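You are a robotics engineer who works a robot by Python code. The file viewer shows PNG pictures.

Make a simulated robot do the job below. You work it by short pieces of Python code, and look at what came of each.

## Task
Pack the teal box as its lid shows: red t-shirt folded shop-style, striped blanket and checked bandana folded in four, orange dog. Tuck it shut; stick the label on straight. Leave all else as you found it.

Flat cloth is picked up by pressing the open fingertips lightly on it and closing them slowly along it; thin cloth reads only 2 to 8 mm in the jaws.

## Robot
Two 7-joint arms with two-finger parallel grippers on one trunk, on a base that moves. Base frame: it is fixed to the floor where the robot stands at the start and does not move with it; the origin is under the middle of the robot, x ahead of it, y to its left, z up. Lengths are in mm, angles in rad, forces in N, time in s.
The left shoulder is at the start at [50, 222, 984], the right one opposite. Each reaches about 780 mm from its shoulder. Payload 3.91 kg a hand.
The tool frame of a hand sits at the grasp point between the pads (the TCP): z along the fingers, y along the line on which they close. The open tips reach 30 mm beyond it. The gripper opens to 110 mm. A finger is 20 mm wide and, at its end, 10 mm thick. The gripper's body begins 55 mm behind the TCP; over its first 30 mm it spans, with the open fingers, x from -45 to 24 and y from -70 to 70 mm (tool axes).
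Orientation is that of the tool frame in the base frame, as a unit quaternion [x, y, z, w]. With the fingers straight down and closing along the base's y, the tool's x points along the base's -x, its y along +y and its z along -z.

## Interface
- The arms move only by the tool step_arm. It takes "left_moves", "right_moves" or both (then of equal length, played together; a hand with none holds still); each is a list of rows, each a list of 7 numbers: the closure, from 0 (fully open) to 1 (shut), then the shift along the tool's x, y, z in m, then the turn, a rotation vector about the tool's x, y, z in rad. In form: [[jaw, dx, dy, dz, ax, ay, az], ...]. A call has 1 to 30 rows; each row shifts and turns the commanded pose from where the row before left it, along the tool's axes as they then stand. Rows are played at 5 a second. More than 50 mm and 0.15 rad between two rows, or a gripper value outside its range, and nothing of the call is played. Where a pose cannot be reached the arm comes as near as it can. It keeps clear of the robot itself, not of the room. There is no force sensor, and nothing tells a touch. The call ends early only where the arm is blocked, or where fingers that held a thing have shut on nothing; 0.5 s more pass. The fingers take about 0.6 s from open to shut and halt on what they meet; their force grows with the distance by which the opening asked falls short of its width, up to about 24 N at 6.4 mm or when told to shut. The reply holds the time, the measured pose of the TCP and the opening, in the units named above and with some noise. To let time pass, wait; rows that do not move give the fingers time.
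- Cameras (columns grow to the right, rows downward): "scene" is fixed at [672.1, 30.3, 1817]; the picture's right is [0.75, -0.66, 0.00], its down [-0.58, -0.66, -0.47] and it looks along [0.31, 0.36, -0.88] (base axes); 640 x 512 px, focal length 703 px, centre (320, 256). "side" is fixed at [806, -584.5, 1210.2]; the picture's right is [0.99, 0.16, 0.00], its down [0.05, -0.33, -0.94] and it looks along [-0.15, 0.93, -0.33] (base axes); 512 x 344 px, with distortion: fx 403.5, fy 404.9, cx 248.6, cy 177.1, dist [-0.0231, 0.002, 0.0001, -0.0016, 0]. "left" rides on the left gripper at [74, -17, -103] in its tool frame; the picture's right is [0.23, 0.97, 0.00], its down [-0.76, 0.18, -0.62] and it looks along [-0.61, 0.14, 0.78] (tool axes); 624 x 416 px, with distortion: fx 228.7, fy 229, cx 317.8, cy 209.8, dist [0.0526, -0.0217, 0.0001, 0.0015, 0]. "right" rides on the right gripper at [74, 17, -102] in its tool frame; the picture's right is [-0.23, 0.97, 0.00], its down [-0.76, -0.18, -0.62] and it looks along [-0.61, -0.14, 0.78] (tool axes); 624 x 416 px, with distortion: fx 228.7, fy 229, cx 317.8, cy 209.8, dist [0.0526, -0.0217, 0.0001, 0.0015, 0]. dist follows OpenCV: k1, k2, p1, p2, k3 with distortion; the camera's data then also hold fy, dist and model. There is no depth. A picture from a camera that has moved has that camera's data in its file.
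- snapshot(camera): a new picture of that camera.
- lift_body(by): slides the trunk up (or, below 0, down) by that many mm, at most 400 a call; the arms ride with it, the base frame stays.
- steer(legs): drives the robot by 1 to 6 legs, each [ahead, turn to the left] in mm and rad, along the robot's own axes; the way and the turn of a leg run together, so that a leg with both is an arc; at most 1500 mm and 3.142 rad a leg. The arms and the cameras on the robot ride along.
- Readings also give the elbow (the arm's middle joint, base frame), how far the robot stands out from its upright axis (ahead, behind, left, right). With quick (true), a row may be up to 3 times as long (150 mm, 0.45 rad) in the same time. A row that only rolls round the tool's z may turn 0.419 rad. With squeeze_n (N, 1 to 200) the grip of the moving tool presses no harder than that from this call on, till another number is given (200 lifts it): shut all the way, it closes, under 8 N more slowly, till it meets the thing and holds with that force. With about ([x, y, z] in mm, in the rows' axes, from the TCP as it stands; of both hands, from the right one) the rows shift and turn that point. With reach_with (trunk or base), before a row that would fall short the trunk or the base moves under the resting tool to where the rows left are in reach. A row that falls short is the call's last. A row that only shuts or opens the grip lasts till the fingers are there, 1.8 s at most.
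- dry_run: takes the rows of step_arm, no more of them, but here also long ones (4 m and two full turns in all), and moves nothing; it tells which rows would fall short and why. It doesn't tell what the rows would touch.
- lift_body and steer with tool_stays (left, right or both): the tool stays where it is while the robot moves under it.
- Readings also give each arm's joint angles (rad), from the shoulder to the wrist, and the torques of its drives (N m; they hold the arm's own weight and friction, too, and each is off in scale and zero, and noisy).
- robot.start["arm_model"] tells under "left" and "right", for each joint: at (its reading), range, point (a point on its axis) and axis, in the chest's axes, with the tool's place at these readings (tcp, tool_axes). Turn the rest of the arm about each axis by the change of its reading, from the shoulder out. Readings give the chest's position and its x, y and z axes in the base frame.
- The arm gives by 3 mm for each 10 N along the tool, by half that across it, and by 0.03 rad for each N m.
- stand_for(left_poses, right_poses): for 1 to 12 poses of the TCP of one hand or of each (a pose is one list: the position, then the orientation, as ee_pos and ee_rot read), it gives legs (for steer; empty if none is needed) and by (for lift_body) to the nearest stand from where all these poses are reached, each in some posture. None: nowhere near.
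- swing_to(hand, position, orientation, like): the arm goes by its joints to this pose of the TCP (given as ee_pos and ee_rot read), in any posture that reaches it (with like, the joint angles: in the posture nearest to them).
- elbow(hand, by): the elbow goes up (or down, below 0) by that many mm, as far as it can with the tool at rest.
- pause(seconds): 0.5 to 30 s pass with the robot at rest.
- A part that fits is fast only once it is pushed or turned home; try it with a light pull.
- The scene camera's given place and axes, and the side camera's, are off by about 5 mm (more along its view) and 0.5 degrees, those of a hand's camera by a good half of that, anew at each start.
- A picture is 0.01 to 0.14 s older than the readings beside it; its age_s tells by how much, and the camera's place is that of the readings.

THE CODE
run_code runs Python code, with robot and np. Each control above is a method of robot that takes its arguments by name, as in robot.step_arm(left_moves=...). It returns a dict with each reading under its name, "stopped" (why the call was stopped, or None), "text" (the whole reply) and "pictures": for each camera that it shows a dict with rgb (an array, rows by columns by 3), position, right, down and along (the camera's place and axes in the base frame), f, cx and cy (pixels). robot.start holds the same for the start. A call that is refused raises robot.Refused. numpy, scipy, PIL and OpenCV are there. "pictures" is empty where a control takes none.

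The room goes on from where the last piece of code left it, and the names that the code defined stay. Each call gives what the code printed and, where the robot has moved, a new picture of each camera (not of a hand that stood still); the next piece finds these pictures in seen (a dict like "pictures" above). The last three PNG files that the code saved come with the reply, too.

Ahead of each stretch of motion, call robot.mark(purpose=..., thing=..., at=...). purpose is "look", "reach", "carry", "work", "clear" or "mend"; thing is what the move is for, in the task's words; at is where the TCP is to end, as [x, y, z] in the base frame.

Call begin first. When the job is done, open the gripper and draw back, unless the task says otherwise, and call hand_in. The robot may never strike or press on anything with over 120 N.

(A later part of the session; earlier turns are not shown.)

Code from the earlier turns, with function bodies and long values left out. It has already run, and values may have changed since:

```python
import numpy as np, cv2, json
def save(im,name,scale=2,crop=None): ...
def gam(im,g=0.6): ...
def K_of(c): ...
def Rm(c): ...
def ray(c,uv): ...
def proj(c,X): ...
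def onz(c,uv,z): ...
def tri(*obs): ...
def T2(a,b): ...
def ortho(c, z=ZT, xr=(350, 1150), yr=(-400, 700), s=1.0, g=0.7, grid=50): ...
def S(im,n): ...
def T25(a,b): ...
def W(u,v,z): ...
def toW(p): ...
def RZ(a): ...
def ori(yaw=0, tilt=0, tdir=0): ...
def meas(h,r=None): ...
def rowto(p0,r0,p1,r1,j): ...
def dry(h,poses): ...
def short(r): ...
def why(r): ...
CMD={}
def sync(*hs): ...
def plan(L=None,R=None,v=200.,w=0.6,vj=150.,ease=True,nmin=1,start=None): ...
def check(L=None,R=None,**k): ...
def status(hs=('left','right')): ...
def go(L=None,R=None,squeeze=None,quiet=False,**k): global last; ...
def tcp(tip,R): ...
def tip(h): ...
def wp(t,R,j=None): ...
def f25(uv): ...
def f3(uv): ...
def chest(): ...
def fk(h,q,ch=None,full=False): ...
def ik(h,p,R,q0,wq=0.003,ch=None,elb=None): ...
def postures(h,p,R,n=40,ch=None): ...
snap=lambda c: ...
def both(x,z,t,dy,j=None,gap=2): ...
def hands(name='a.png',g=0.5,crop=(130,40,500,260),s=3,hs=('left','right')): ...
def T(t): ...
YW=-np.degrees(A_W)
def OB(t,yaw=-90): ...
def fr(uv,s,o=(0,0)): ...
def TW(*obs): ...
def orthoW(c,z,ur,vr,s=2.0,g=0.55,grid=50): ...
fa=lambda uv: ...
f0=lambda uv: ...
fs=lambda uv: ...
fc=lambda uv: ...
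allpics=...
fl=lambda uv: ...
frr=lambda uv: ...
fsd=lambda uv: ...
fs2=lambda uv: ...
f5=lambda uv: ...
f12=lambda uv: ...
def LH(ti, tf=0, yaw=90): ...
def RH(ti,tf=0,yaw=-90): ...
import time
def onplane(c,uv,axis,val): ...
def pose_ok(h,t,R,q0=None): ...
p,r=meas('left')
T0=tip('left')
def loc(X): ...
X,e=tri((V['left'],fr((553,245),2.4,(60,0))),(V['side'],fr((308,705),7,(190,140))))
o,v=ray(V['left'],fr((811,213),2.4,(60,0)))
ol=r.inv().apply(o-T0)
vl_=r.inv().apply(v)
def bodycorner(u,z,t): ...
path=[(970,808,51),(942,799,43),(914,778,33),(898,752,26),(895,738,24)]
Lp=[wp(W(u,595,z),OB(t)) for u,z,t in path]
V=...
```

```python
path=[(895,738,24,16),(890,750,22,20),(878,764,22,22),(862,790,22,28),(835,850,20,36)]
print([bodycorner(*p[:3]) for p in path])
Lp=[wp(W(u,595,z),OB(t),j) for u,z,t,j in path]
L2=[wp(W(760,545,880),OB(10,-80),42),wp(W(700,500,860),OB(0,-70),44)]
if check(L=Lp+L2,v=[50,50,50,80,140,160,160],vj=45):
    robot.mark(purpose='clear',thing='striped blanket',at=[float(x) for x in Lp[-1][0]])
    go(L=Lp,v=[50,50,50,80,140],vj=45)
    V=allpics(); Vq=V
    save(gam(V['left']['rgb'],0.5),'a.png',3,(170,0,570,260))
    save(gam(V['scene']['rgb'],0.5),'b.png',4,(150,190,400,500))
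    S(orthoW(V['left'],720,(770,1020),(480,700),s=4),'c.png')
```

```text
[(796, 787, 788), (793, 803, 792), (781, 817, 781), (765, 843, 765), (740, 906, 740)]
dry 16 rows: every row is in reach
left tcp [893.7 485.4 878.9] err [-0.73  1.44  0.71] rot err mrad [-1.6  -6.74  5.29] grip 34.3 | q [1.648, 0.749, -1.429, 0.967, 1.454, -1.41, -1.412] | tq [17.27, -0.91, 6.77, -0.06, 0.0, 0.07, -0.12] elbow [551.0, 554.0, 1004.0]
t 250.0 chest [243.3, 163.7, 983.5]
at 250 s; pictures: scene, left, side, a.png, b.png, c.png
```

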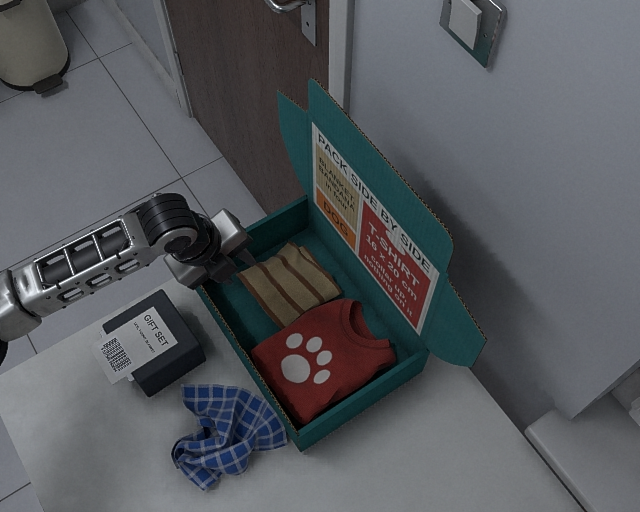

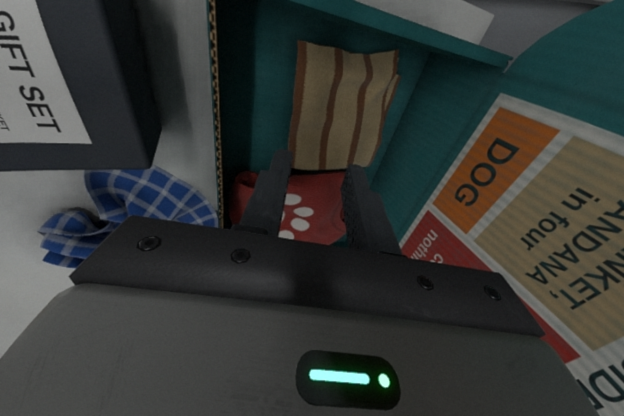

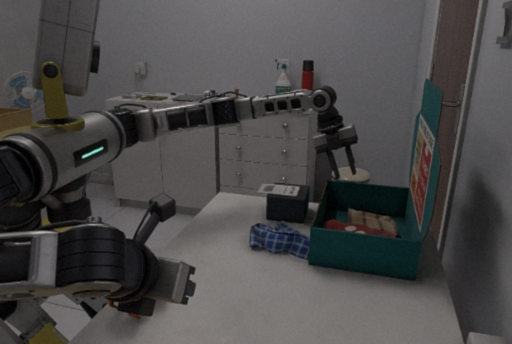

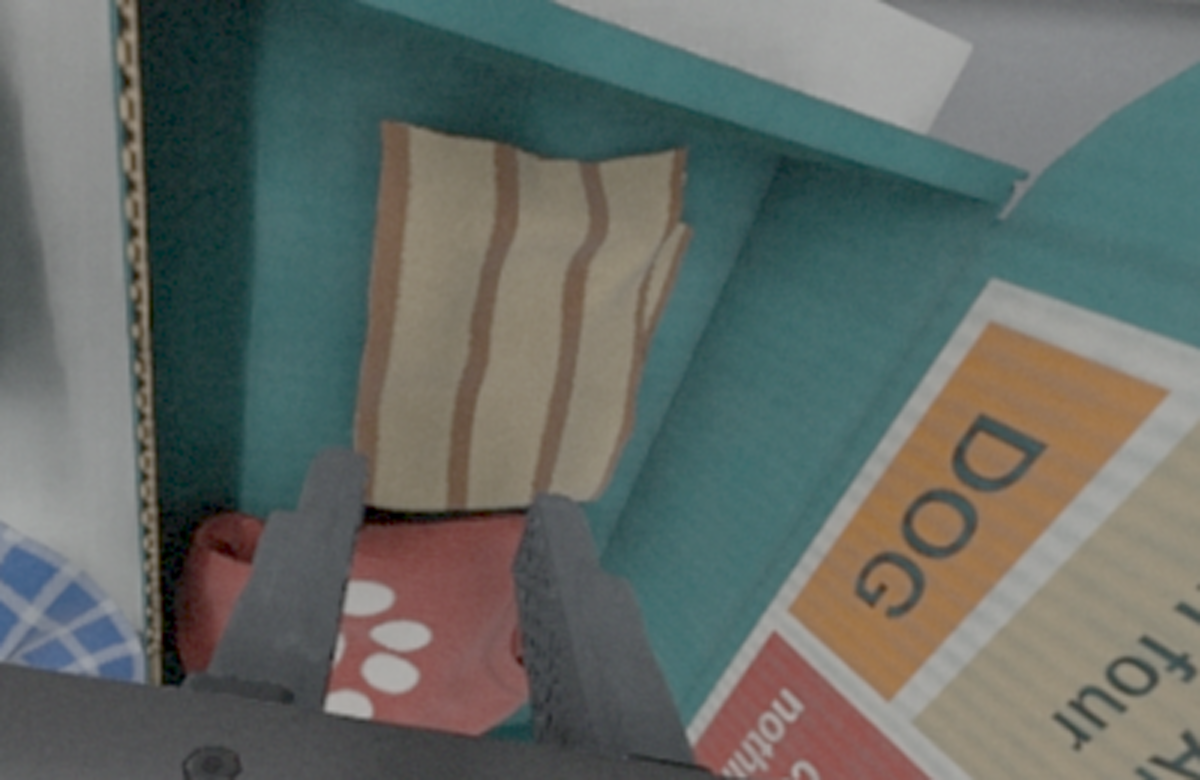

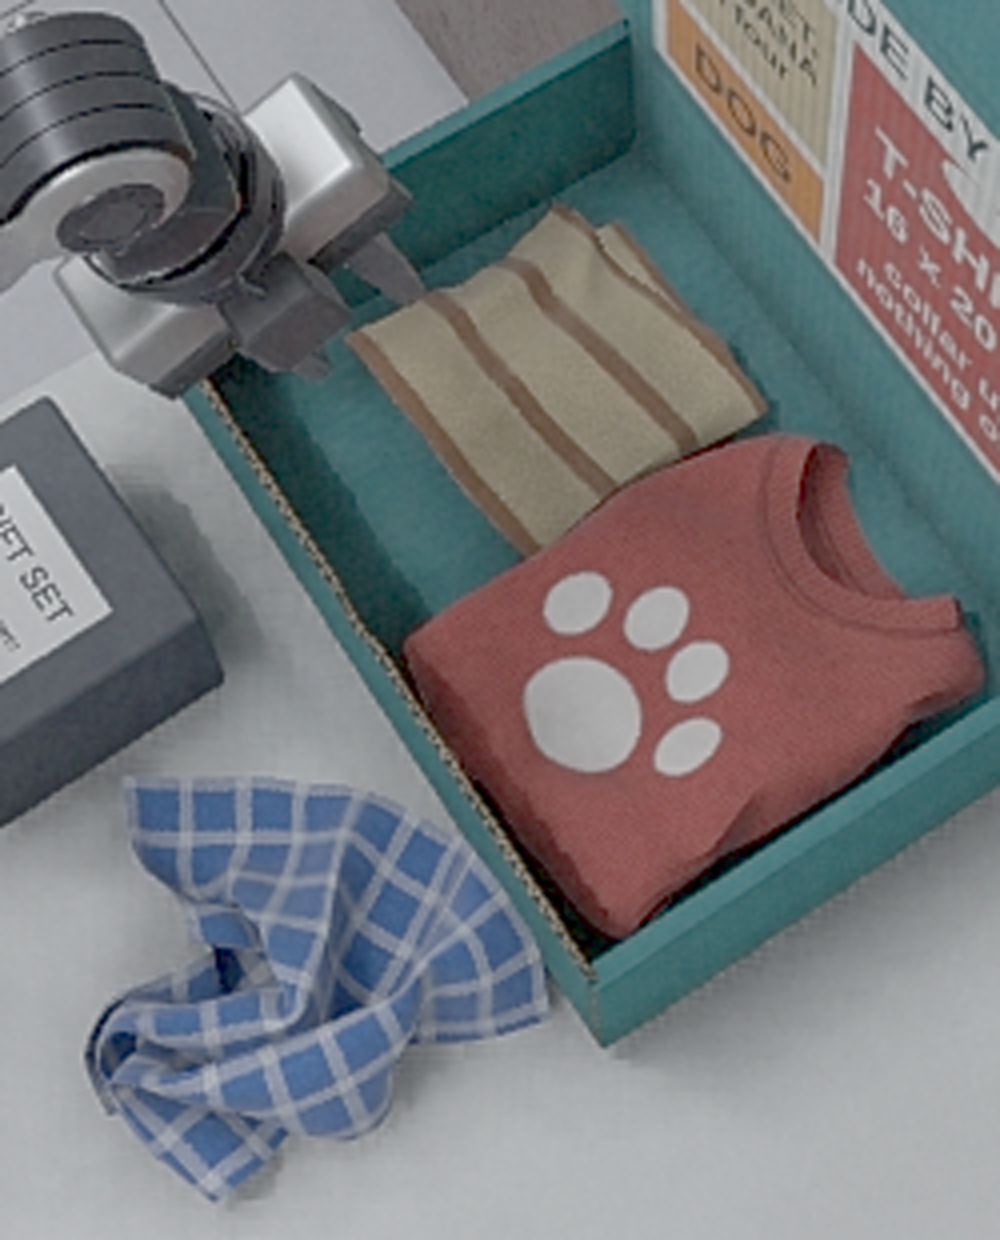

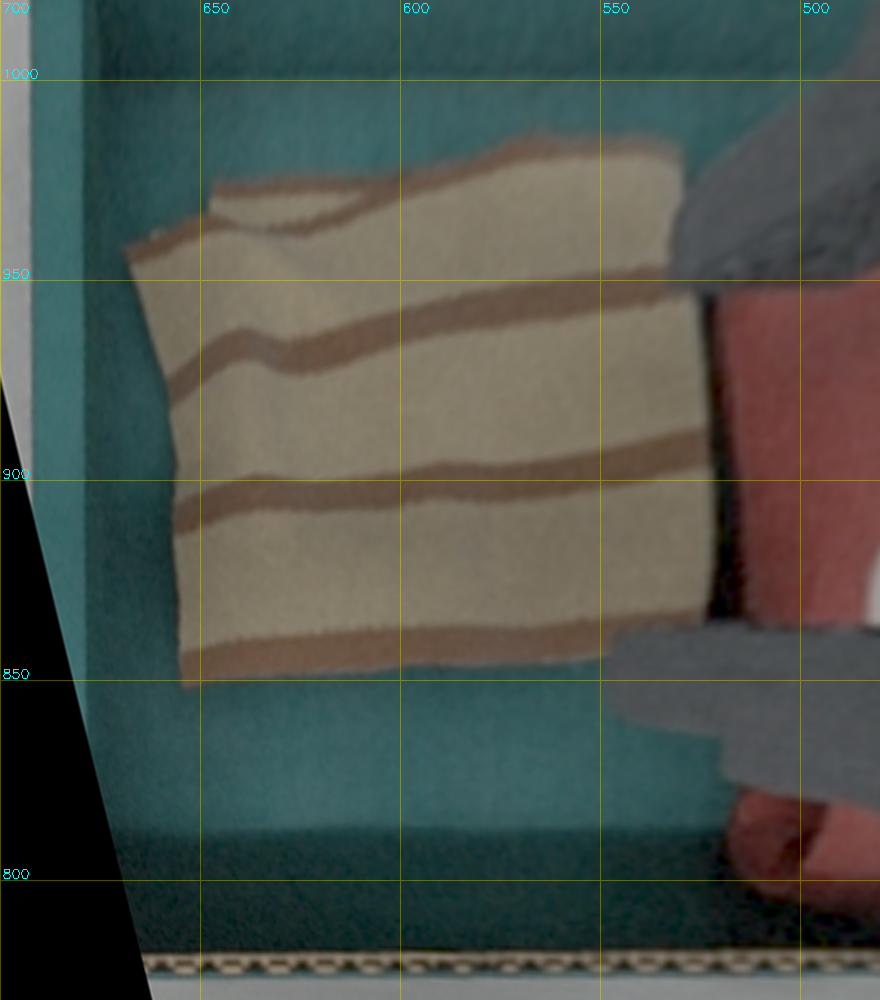

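```python
def avg(cam,n=5):
    ps=[snap(cam) for _ in range(n)]; c=dict(ps[0]); c['rgb']=np.mean([p['rgb'].astype(float) for p in ps],0).round().astype(np.uint8); return c
Vs=avg('scene');Vd=avg('side');Vl=avg('left')
save(gam(Vs['rgb'],0.5),'a.png',9,(160,372,300,500))
save(gam(Vd['rgb'],0.5),'b.png',14,(240,212,325,268))
save(gam(Vl['rgb'],0.5),'c.png',6,(25,150,235,285))
```

```text
at 250 s; pictures: a.png, b.png, c.png
```

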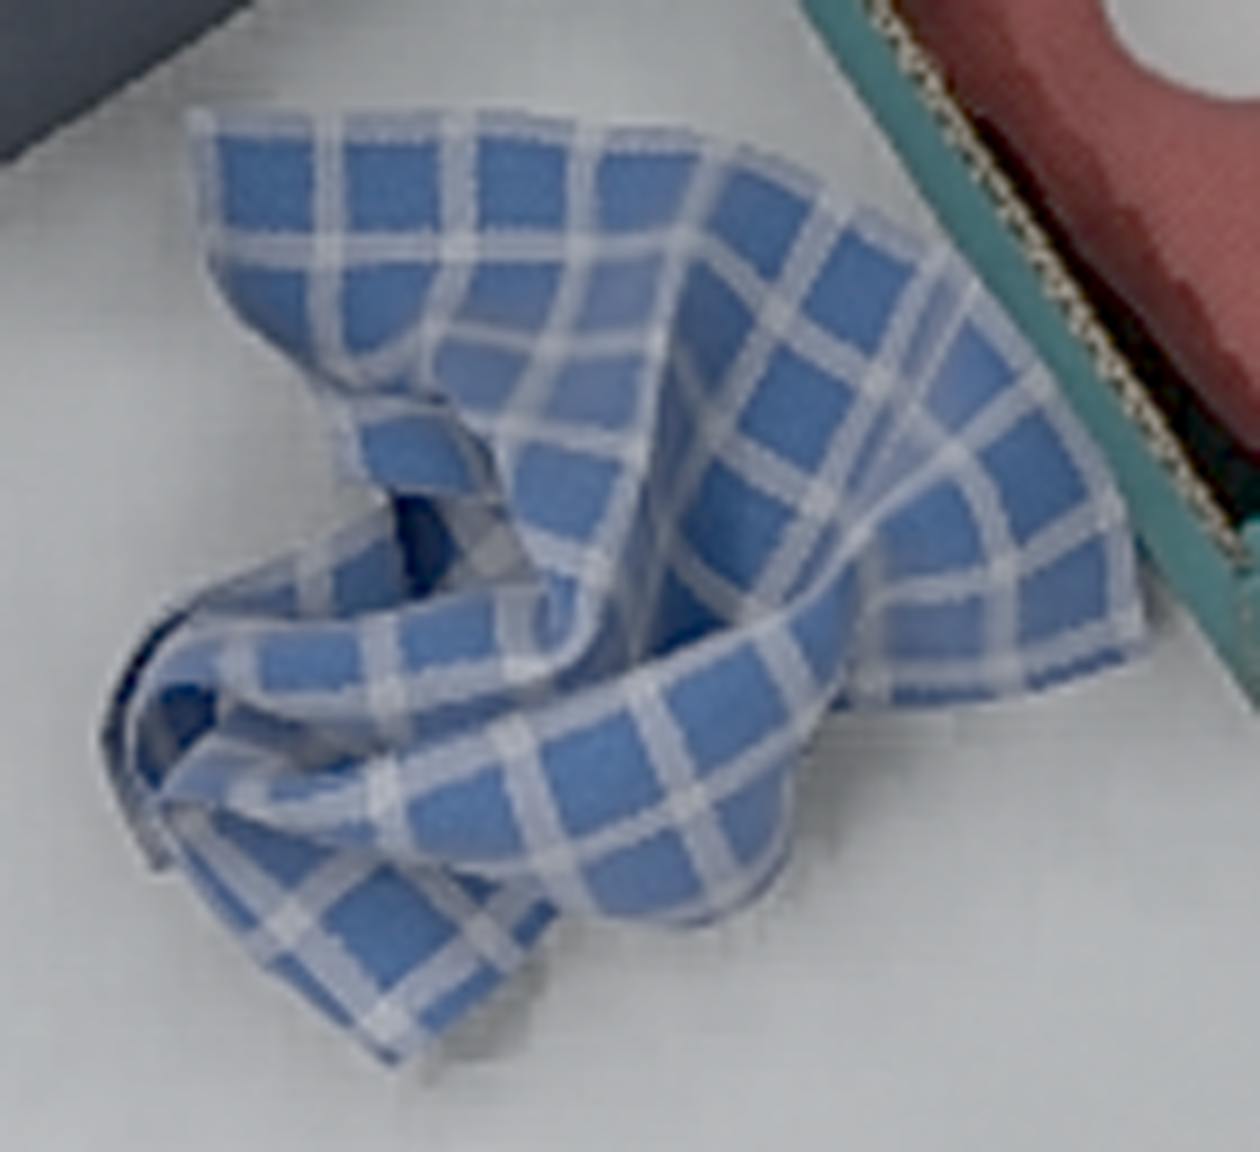

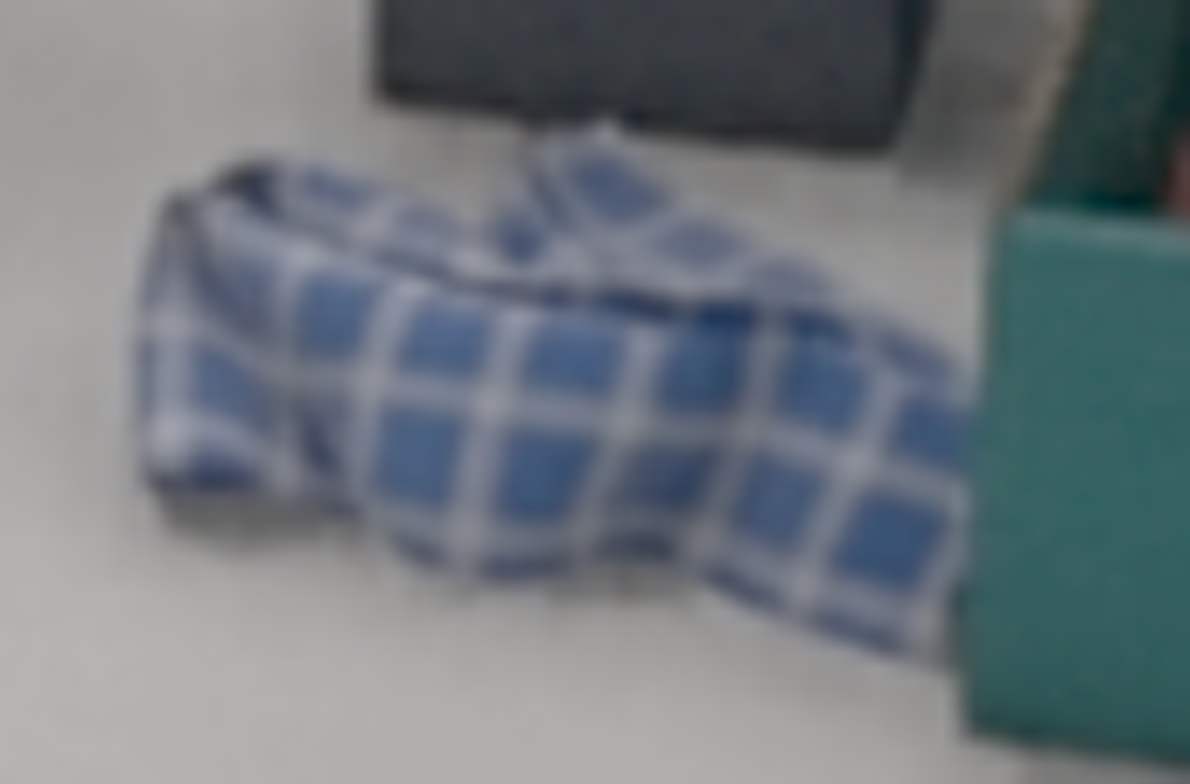

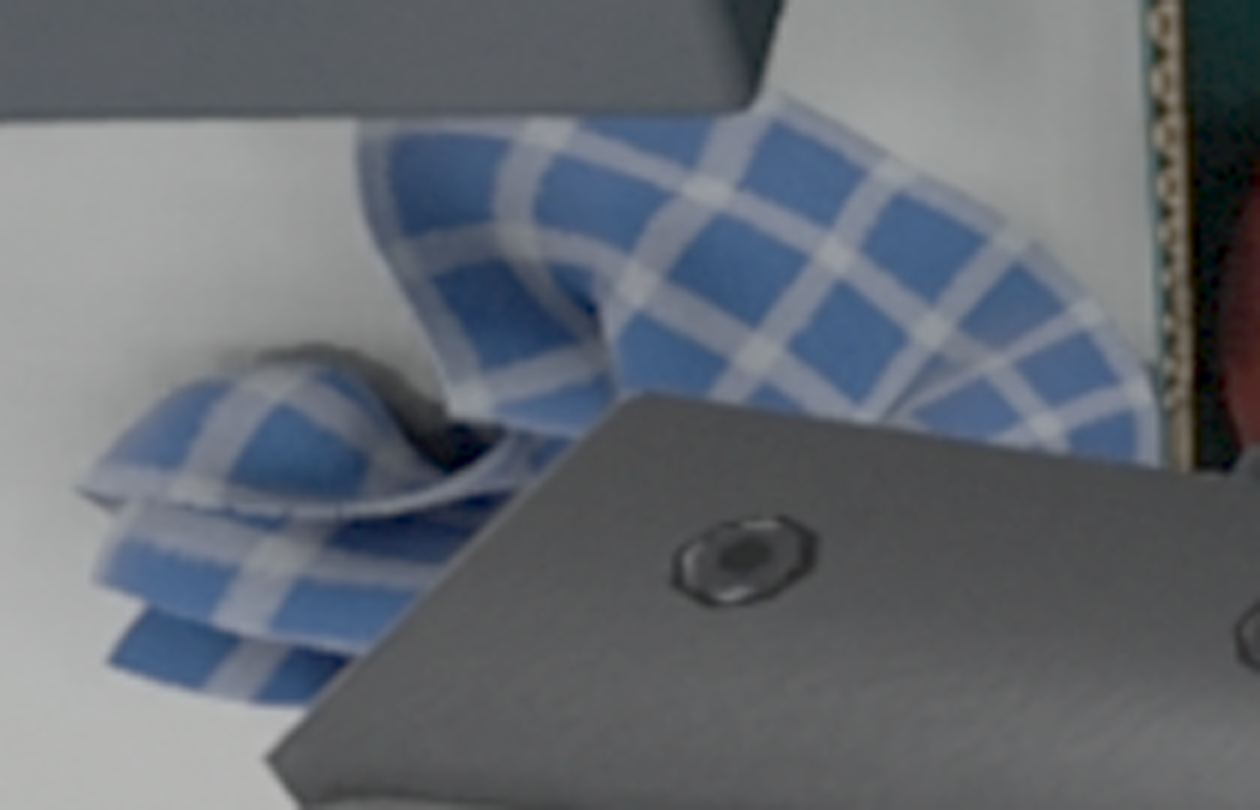

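```python
sc_=lambda p: (Vs,fr(p,9,(160,372))); sd_=lambda p:(Vd,fr(p,14,(240,212))); lf_=lambda p:(Vl,fr(p,6,(25,150)))
print('c1',TW(sc_((188,108)),sd_((598,120))))
print('c2',TW(sc_((395,1068)),sd_((150,487))))
print('c4',TW(sc_((1148,655)),sd_((915,660))))
print('c3',TW(sc_((160,868)),lf_((78,487))))
for nm,a,b in [('g11',(325,250),(545,130)),('g21',(455,248),(710,192)),('g31',(580,248),(832,255)),('g12',(325,370),(515,235)),('g22',(440,335),(635,285)),('g32',(555,345),(758,355)),('g20',(455,112),(765,95)),('g30',(585,120),(900,160)),('e01',(208,255),(362,130)),('e03',(350,410),(465,400))]:
    print(nm,TW(sc_(a),lf_(b)))
# reference: table-level points
print('box corner',TW((Vs,fr((608,1047),4,(150,190))),sd_((968,735))))
```

```text
c1 (array([671.2 , 537.71, 720.2 ]), [3.5, 3.5])
c2 (array([623.21, 373.68, 716.8 ]), [0.6, 0.6])
c4 (array([763.4 , 361.81, 712.8 ]), [2.4, 2.4])
c3 (array([603.27, 428.67, 709.  ]), [3.5, 3.5])
g11 (array([682.87, 506.05, 708.7 ]), [0.4, 0.4])
g21 (array([702.77, 493.41, 708.4 ]), [0.8, 0.8])
g31 (array([720.48, 480.48, 710.8 ]), [0.1, 0.1])
g12 (array([673.29, 485.85, 710.7 ]), [1.6, 1.6])
g22 (array([691.47, 478.63, 717.  ]), [0.3, 0.3])
g32 (array([707.43, 464.46, 720.9 ]), [0.1, 0.1])
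g20 (array([715.  , 514.96, 709.9 ]), [0.6, 0.6])
g30 (array([733.54, 501.03, 708.7 ]), [0.3, 0.3])
e01 (array([664.76, 512.78, 720.5 ]), [0.1, 0.1])
e03 (array([670.86, 469.6 , 736.5 ]), [1.0, 1.0])
box corner (array([776.  , 340.05, 713.3 ]), [2.6, 2.6])
at 250 s; pictures: none, as the robot has not moved
```

```python
Rb=ori(YW+15)
Lp=[wp(W(760,550,868),ori(YW-40,10,YW),40),wp(W(690,510,825),ori(YW+5),42),wp(W(679,506,775),Rb,42)]
if check(L=Lp,v=[200,180,120],w=0.75):
    robot.mark(purpose='reach',thing='checked bandana, first corner',at=[float(x) for x in tcp(W(679,506,710),Rb)])
    go(L=Lp,v=[200,180,120],w=0.75)
    Vl2=avg('left',3)
    save(gam(Vl2['rgb'],0.5),'a.png',3,(120,0,540,270))
    S(orthoW(Vl2,712,(600,780),(400,600),s=5,grid=20),'b.png')
```

```text
dry 15 rows: every row is in reach
left tcp [738.1 414.5 805.2] err [-0.35  0.05  0.2 ] rot err mrad [-3.86 -2.26  7.25] grip 40.2 | q [1.541, 0.941, -1.489, 1.628, 1.557, -1.627, 0.894] | tq [13.78, 0.31, 8.02, 0.17, 0.0, -0.17, -0.11] elbow [515.0, 597.0, 979.0]
t 253.4 chest [243.3, 163.7, 982.6]
at 253 s; pictures: scene, left, side, a.png, b.png
```

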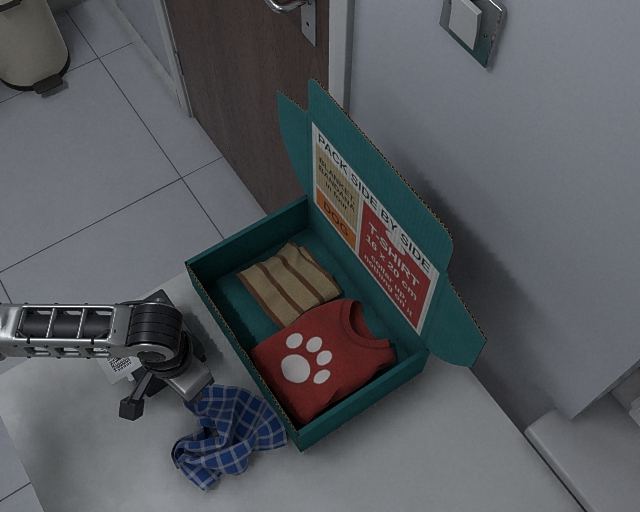

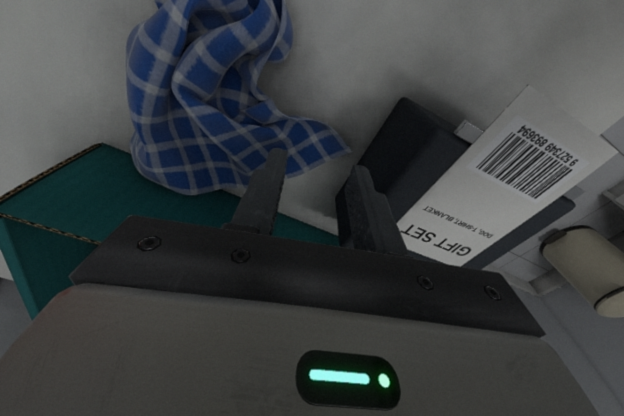

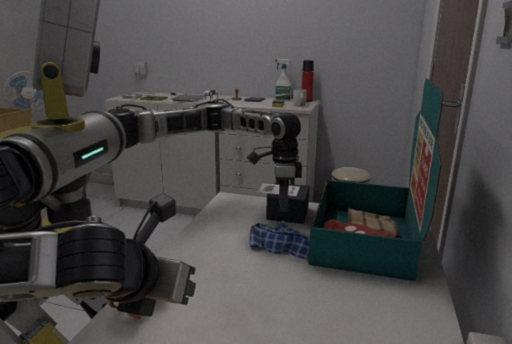

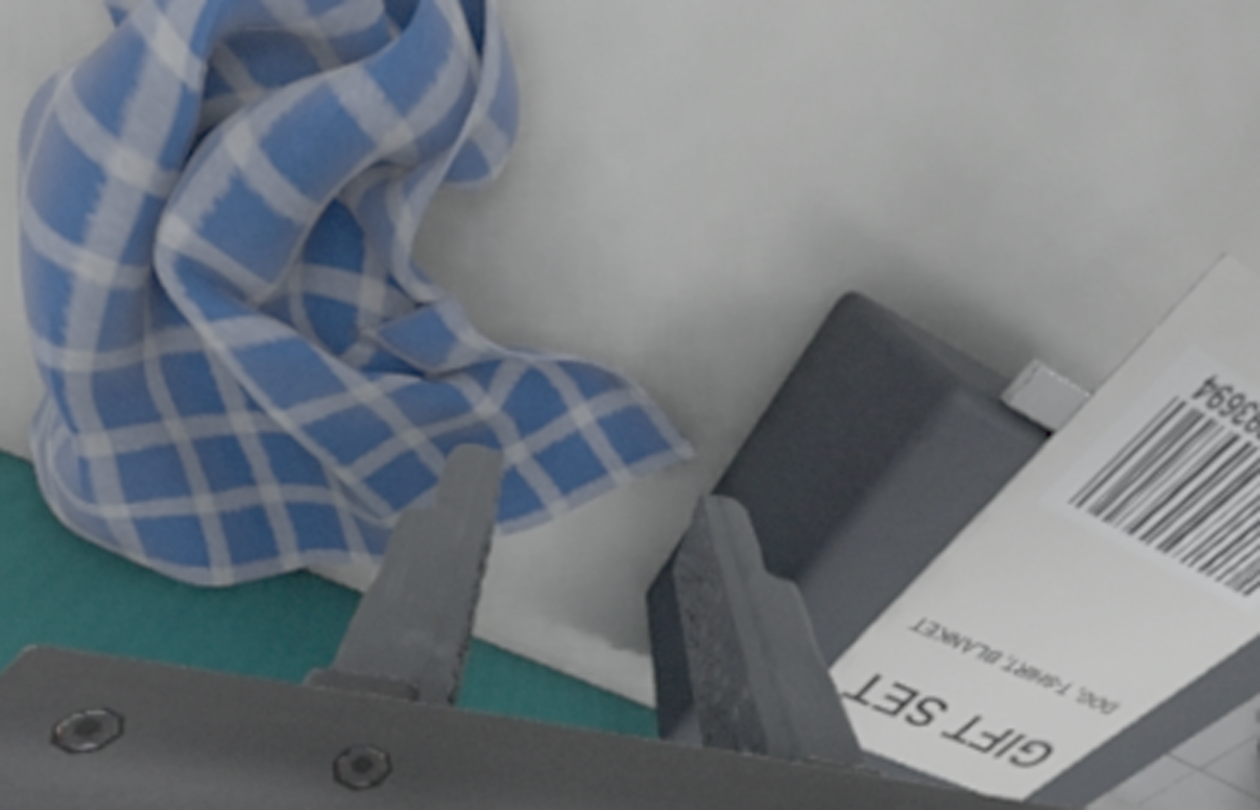

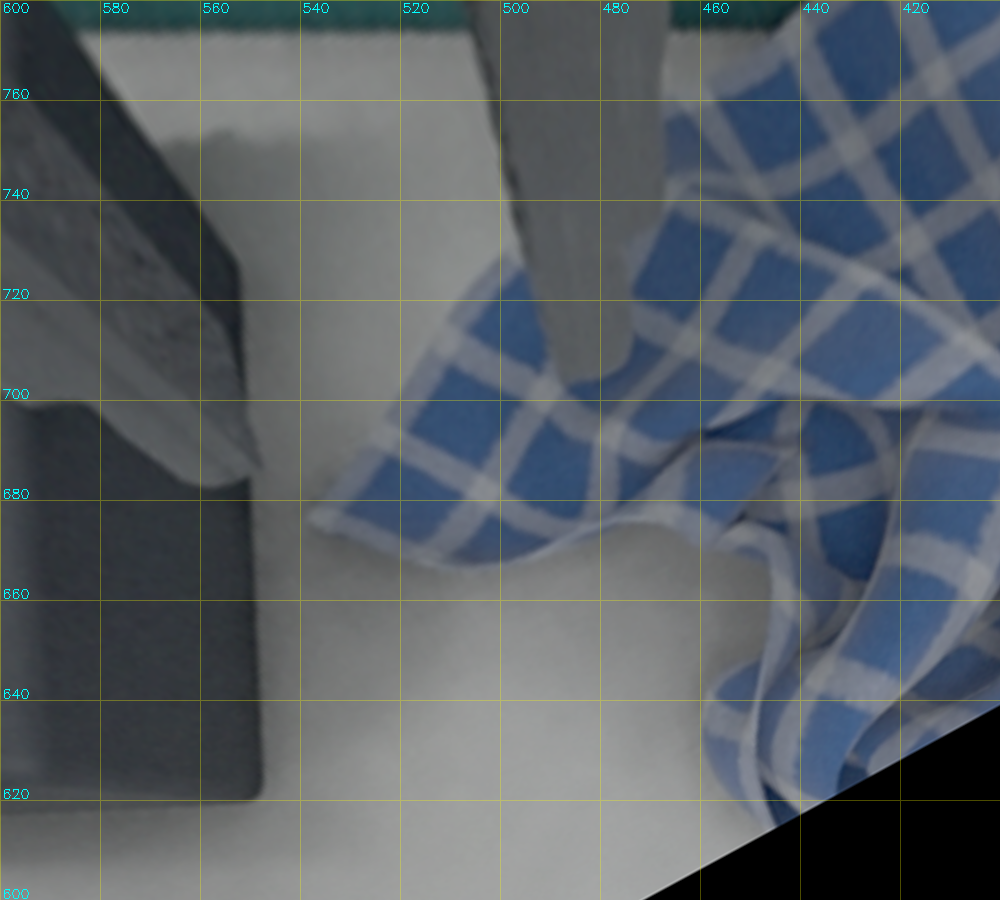

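```python
l2=lambda p:(Vl2,fr(p,3,(120,0)))
save(gam(Vl2['rgb'],0.5),'a.png',10,(260,100,360,185))
print('c1',TW(sc_((188,108)),l2((696,455))),TW(sc_((188,108)),l2((696,455)),sd_((598,120))))
print('e01',TW(sc_((208,255)),l2((635,380))),TW(lf_((362,130)),l2((635,380))))
print('g11',TW(sc_((325,250)),l2((585,412))))
print('g10',TW(sc_((325,112)),l2((628,478))))
print('g20',TW(sc_((455,112)),l2((558,515))))
print('e02',TW(lf_((392,262)),l2((550,355))))
print('e03',TW(sc_((350,410)),l2((470,335))))
for yw in (70,76):
    R=ori(YW+yw); print(yw,pose_ok('left',W(670,524,711),R))
```

```text
c1 (array([674.45, 538.34, 717.9 ]), [1.2, 1.2]) (array([671.89, 536.29, 721.5 ]), [3.2, 1.2, 4.0])
e01 (array([663.9 , 510.85, 722.  ]), [1.5, 1.5]) (array([663.92, 510.65, 717.7 ]), [0.4, 0.4])
g11 (array([682.01, 504.93, 709.6 ]), [1.1, 1.1])
g10 (array([694.61, 527.54, 707.6 ]), [1.4, 1.4])
g20 (array([713.89, 512.6 , 713.6 ]), [1.2, 1.2])
e02 (array([665.21, 488.33, 725.  ]), [2.7, 2.7])
e03 (array([670.55, 468.15, 735.8 ]), [1.8, 1.8])
70 (array([ 1.4 ,  0.99, -1.51,  1.63,  1.47, -1.5 ,  1.81]), 0.0, array([502., 607., 954.]))
76 (array([ 1.41,  0.99, -1.52,  1.63,  1.48, -1.49,  1.91]), 0.0, array([502., 607., 955.]))
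at 253 s; pictures: a.png
```

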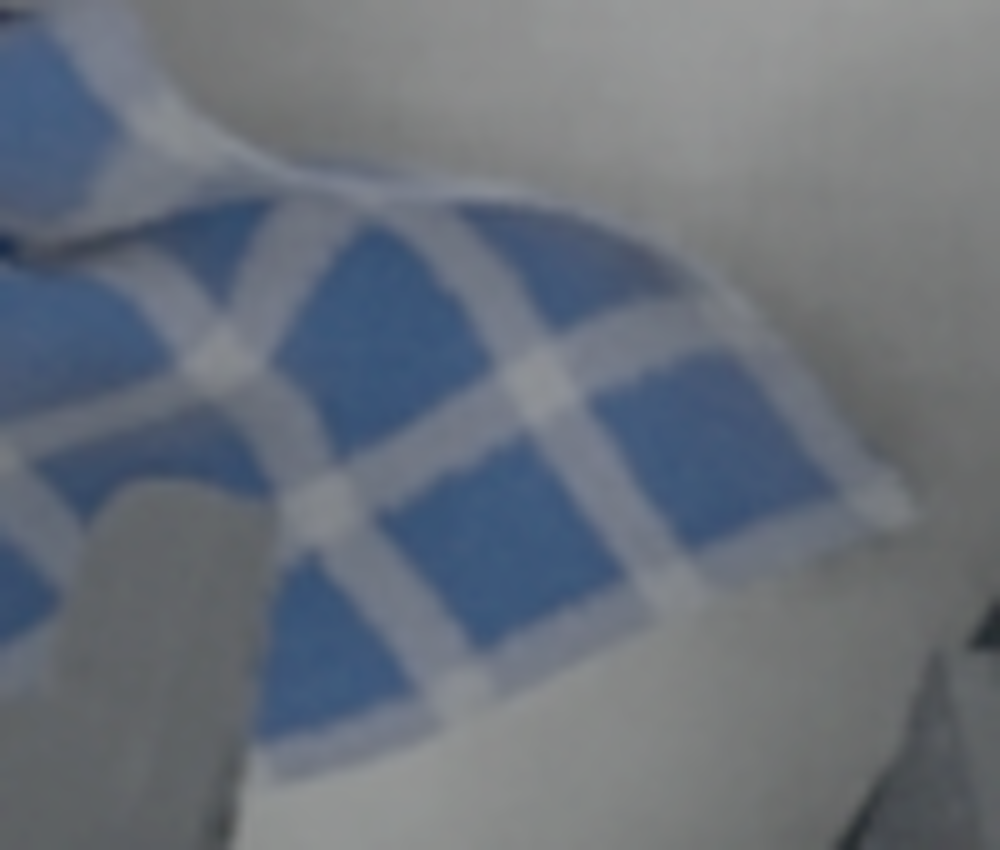

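```python
Rb=ori(YW+75)
c=(675.5,524)
Lp=[wp(W(677,516,765),ori(YW+55),32),wp(W(*c,735),Rb,30),wp(W(*c,710),Rb,30)]
if check(L=Lp,v=[100,90,45],w=0.7):
    go(L=Lp,v=[100,90,45],w=0.7)
    c1=snap('left')
    go(L=[(None,None,0)],vj=32)
    c2=snap('left')
    S(np.vstack([cv2.resize(gam(x['rgb'],0.45)[40:230,190:450],None,fx=4,fy=4,interpolation=cv2.INTER_CUBIC) for x in (c1,c2)]),'a.png')
    save(gam(snap('side')['rgb'],0.5),'c.png',9,(230,180,330,270))
```

```text
dry 12 rows: every row is in reach
left tcp [737.4 432.5 741. ] err [ 0.1  -0.25  1.  ] rot err mrad [ 0.56 -4.44 -0.66] grip 30.2 | q [1.388, 0.97, -1.497, 1.607, 1.463, -1.494, 1.883] | tq [13.17, 0.71, 7.57, 0.65, -0.01, -0.21, -0.01] elbow [505.0, 604.0, 954.0]
t 256.2 chest [243.0, 163.6, 986.2]
left tcp [737.1 432.8 741. ] err [-0.2   0.05  1.  ] rot err mrad [-0.55 -2.78 -0.66] grip 1.9 | q [1.449, 0.974, -1.566, 1.611, 1.497, -1.473, 1.887] | tq [12.12, 0.42, 6.84, 0.35, 0.0, -0.2, -0.09] elbow [506.0, 604.0, 959.0]
t 258.7 chest [243.1, 163.6, 981.7]
at 259 s; pictures: scene, left, side, a.png, c.png
```

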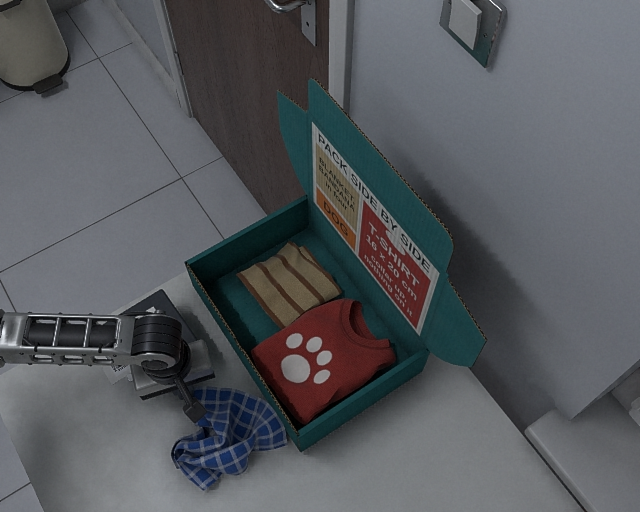

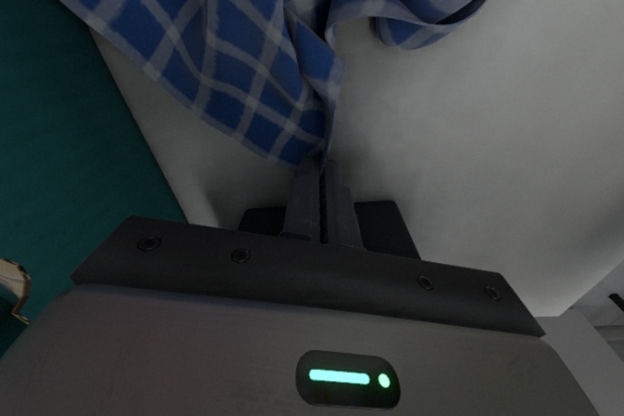

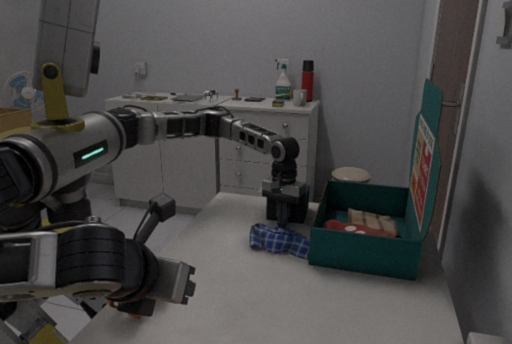

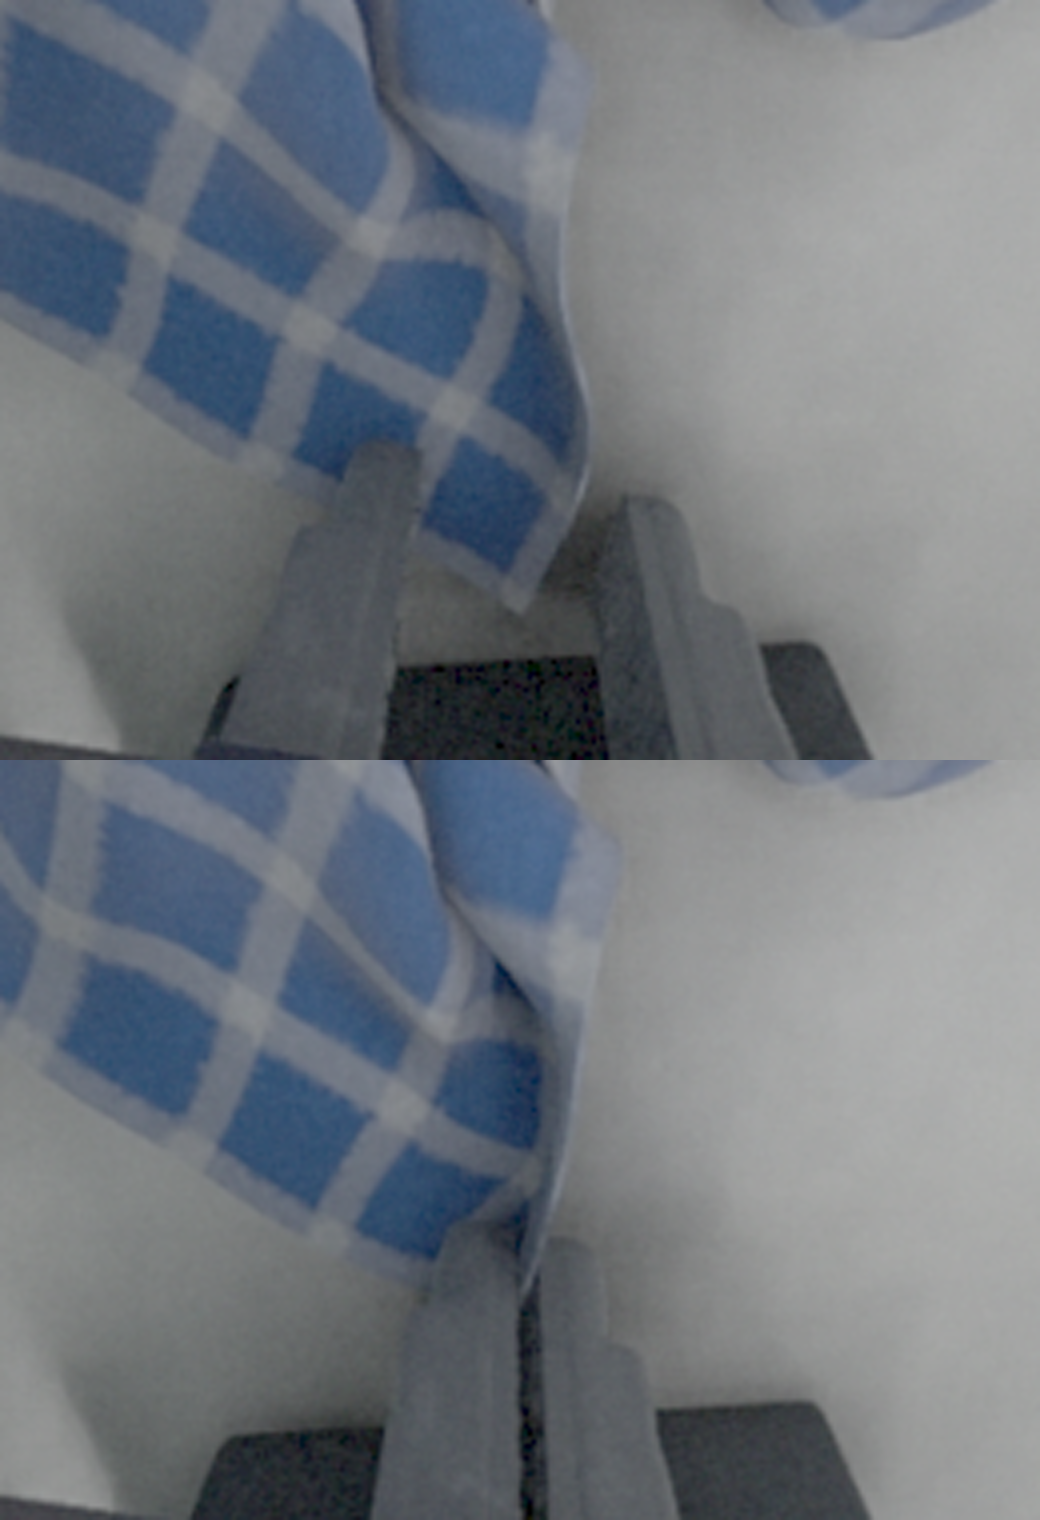

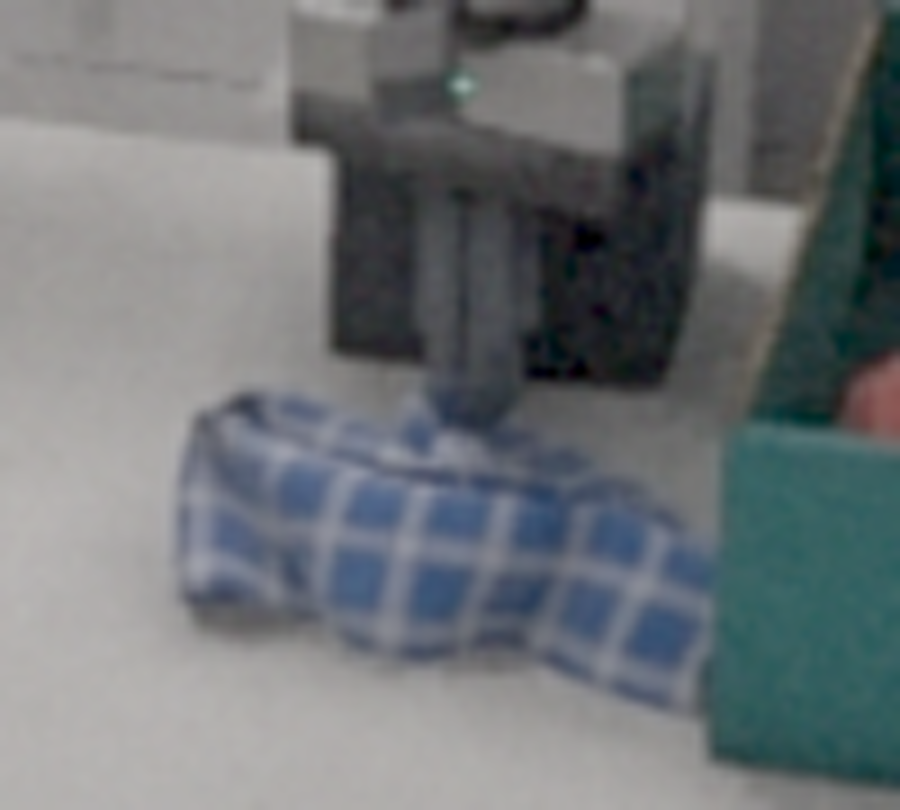

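```python
Lp=[wp(W(675,515,770),Rb),wp(W(670,460,900),ori(YW+76,6,-50)),wp(W(667,380,1010),ori(YW+78,13,-50)),wp(W(665,300,1075),ori(YW+80,18,-50))]
r0=toW(tip('right'))
Rp=[wp(W(*r0),CMD['right'][1],36),wp(W(635,10,868),RH(56),36),wp(W(642,60,872),RH(64),36),wp(W(650,110,875),RH(72),36)]
if check(L=Lp,R=Rp,v=[90,160,160,140]):
    robot.mark(purpose='carry',thing='checked bandana: lift by a corner to the work area',at=[float(x) for x in Lp[-1][0]])
    go(L=Lp,R=Rp,v=[90,160,160,140])
    time.sleep(2.5)
    V=allpics()
    S(np.vstack([cv2.resize(gam(V[h]['rgb'],0.5)[0:220,170:470],None,fx=3.5,fy=3.5,interpolation=cv2.INTER_CUBIC) for h in ('left','right')]),'a.png')
    save(gam(V['side']['rgb'],0.5),'c.png',7,(190,80,330,280))
```

```text
dry 17 rows: every row is in reach
left tcp [ 691.2  219.8 1104.7] err [-0.91  0.74  1.17] rot err mrad [-6.51 -1.32  3.83] grip 1.9 | q [2.136, 0.478, -1.349, 1.407, 1.951, -1.785, 2.419] | tq [13.06, -0.79, 5.88, -1.81, -0.19, 0.03, -0.1] elbow [544.0, 486.0, 1134.0]
right tcp [655.4  -2.3 884.6] err [0.32 0.53 0.33] rot err mrad [ 4.04 -3.86  3.93] grip 35.9 | q [1.689, 1.168, -1.854, 1.885, -0.269, 0.785, -1.518] | tq [14.6, -0.18, 6.97, 0.09, 0.73, -0.07, -0.08] elbow [394.0, -336.0, 994.0]
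t 262.7 chest [243.3, 163.7, 983.7]
at 267 s; pictures: scene, right, left, side, a.png, c.png
```

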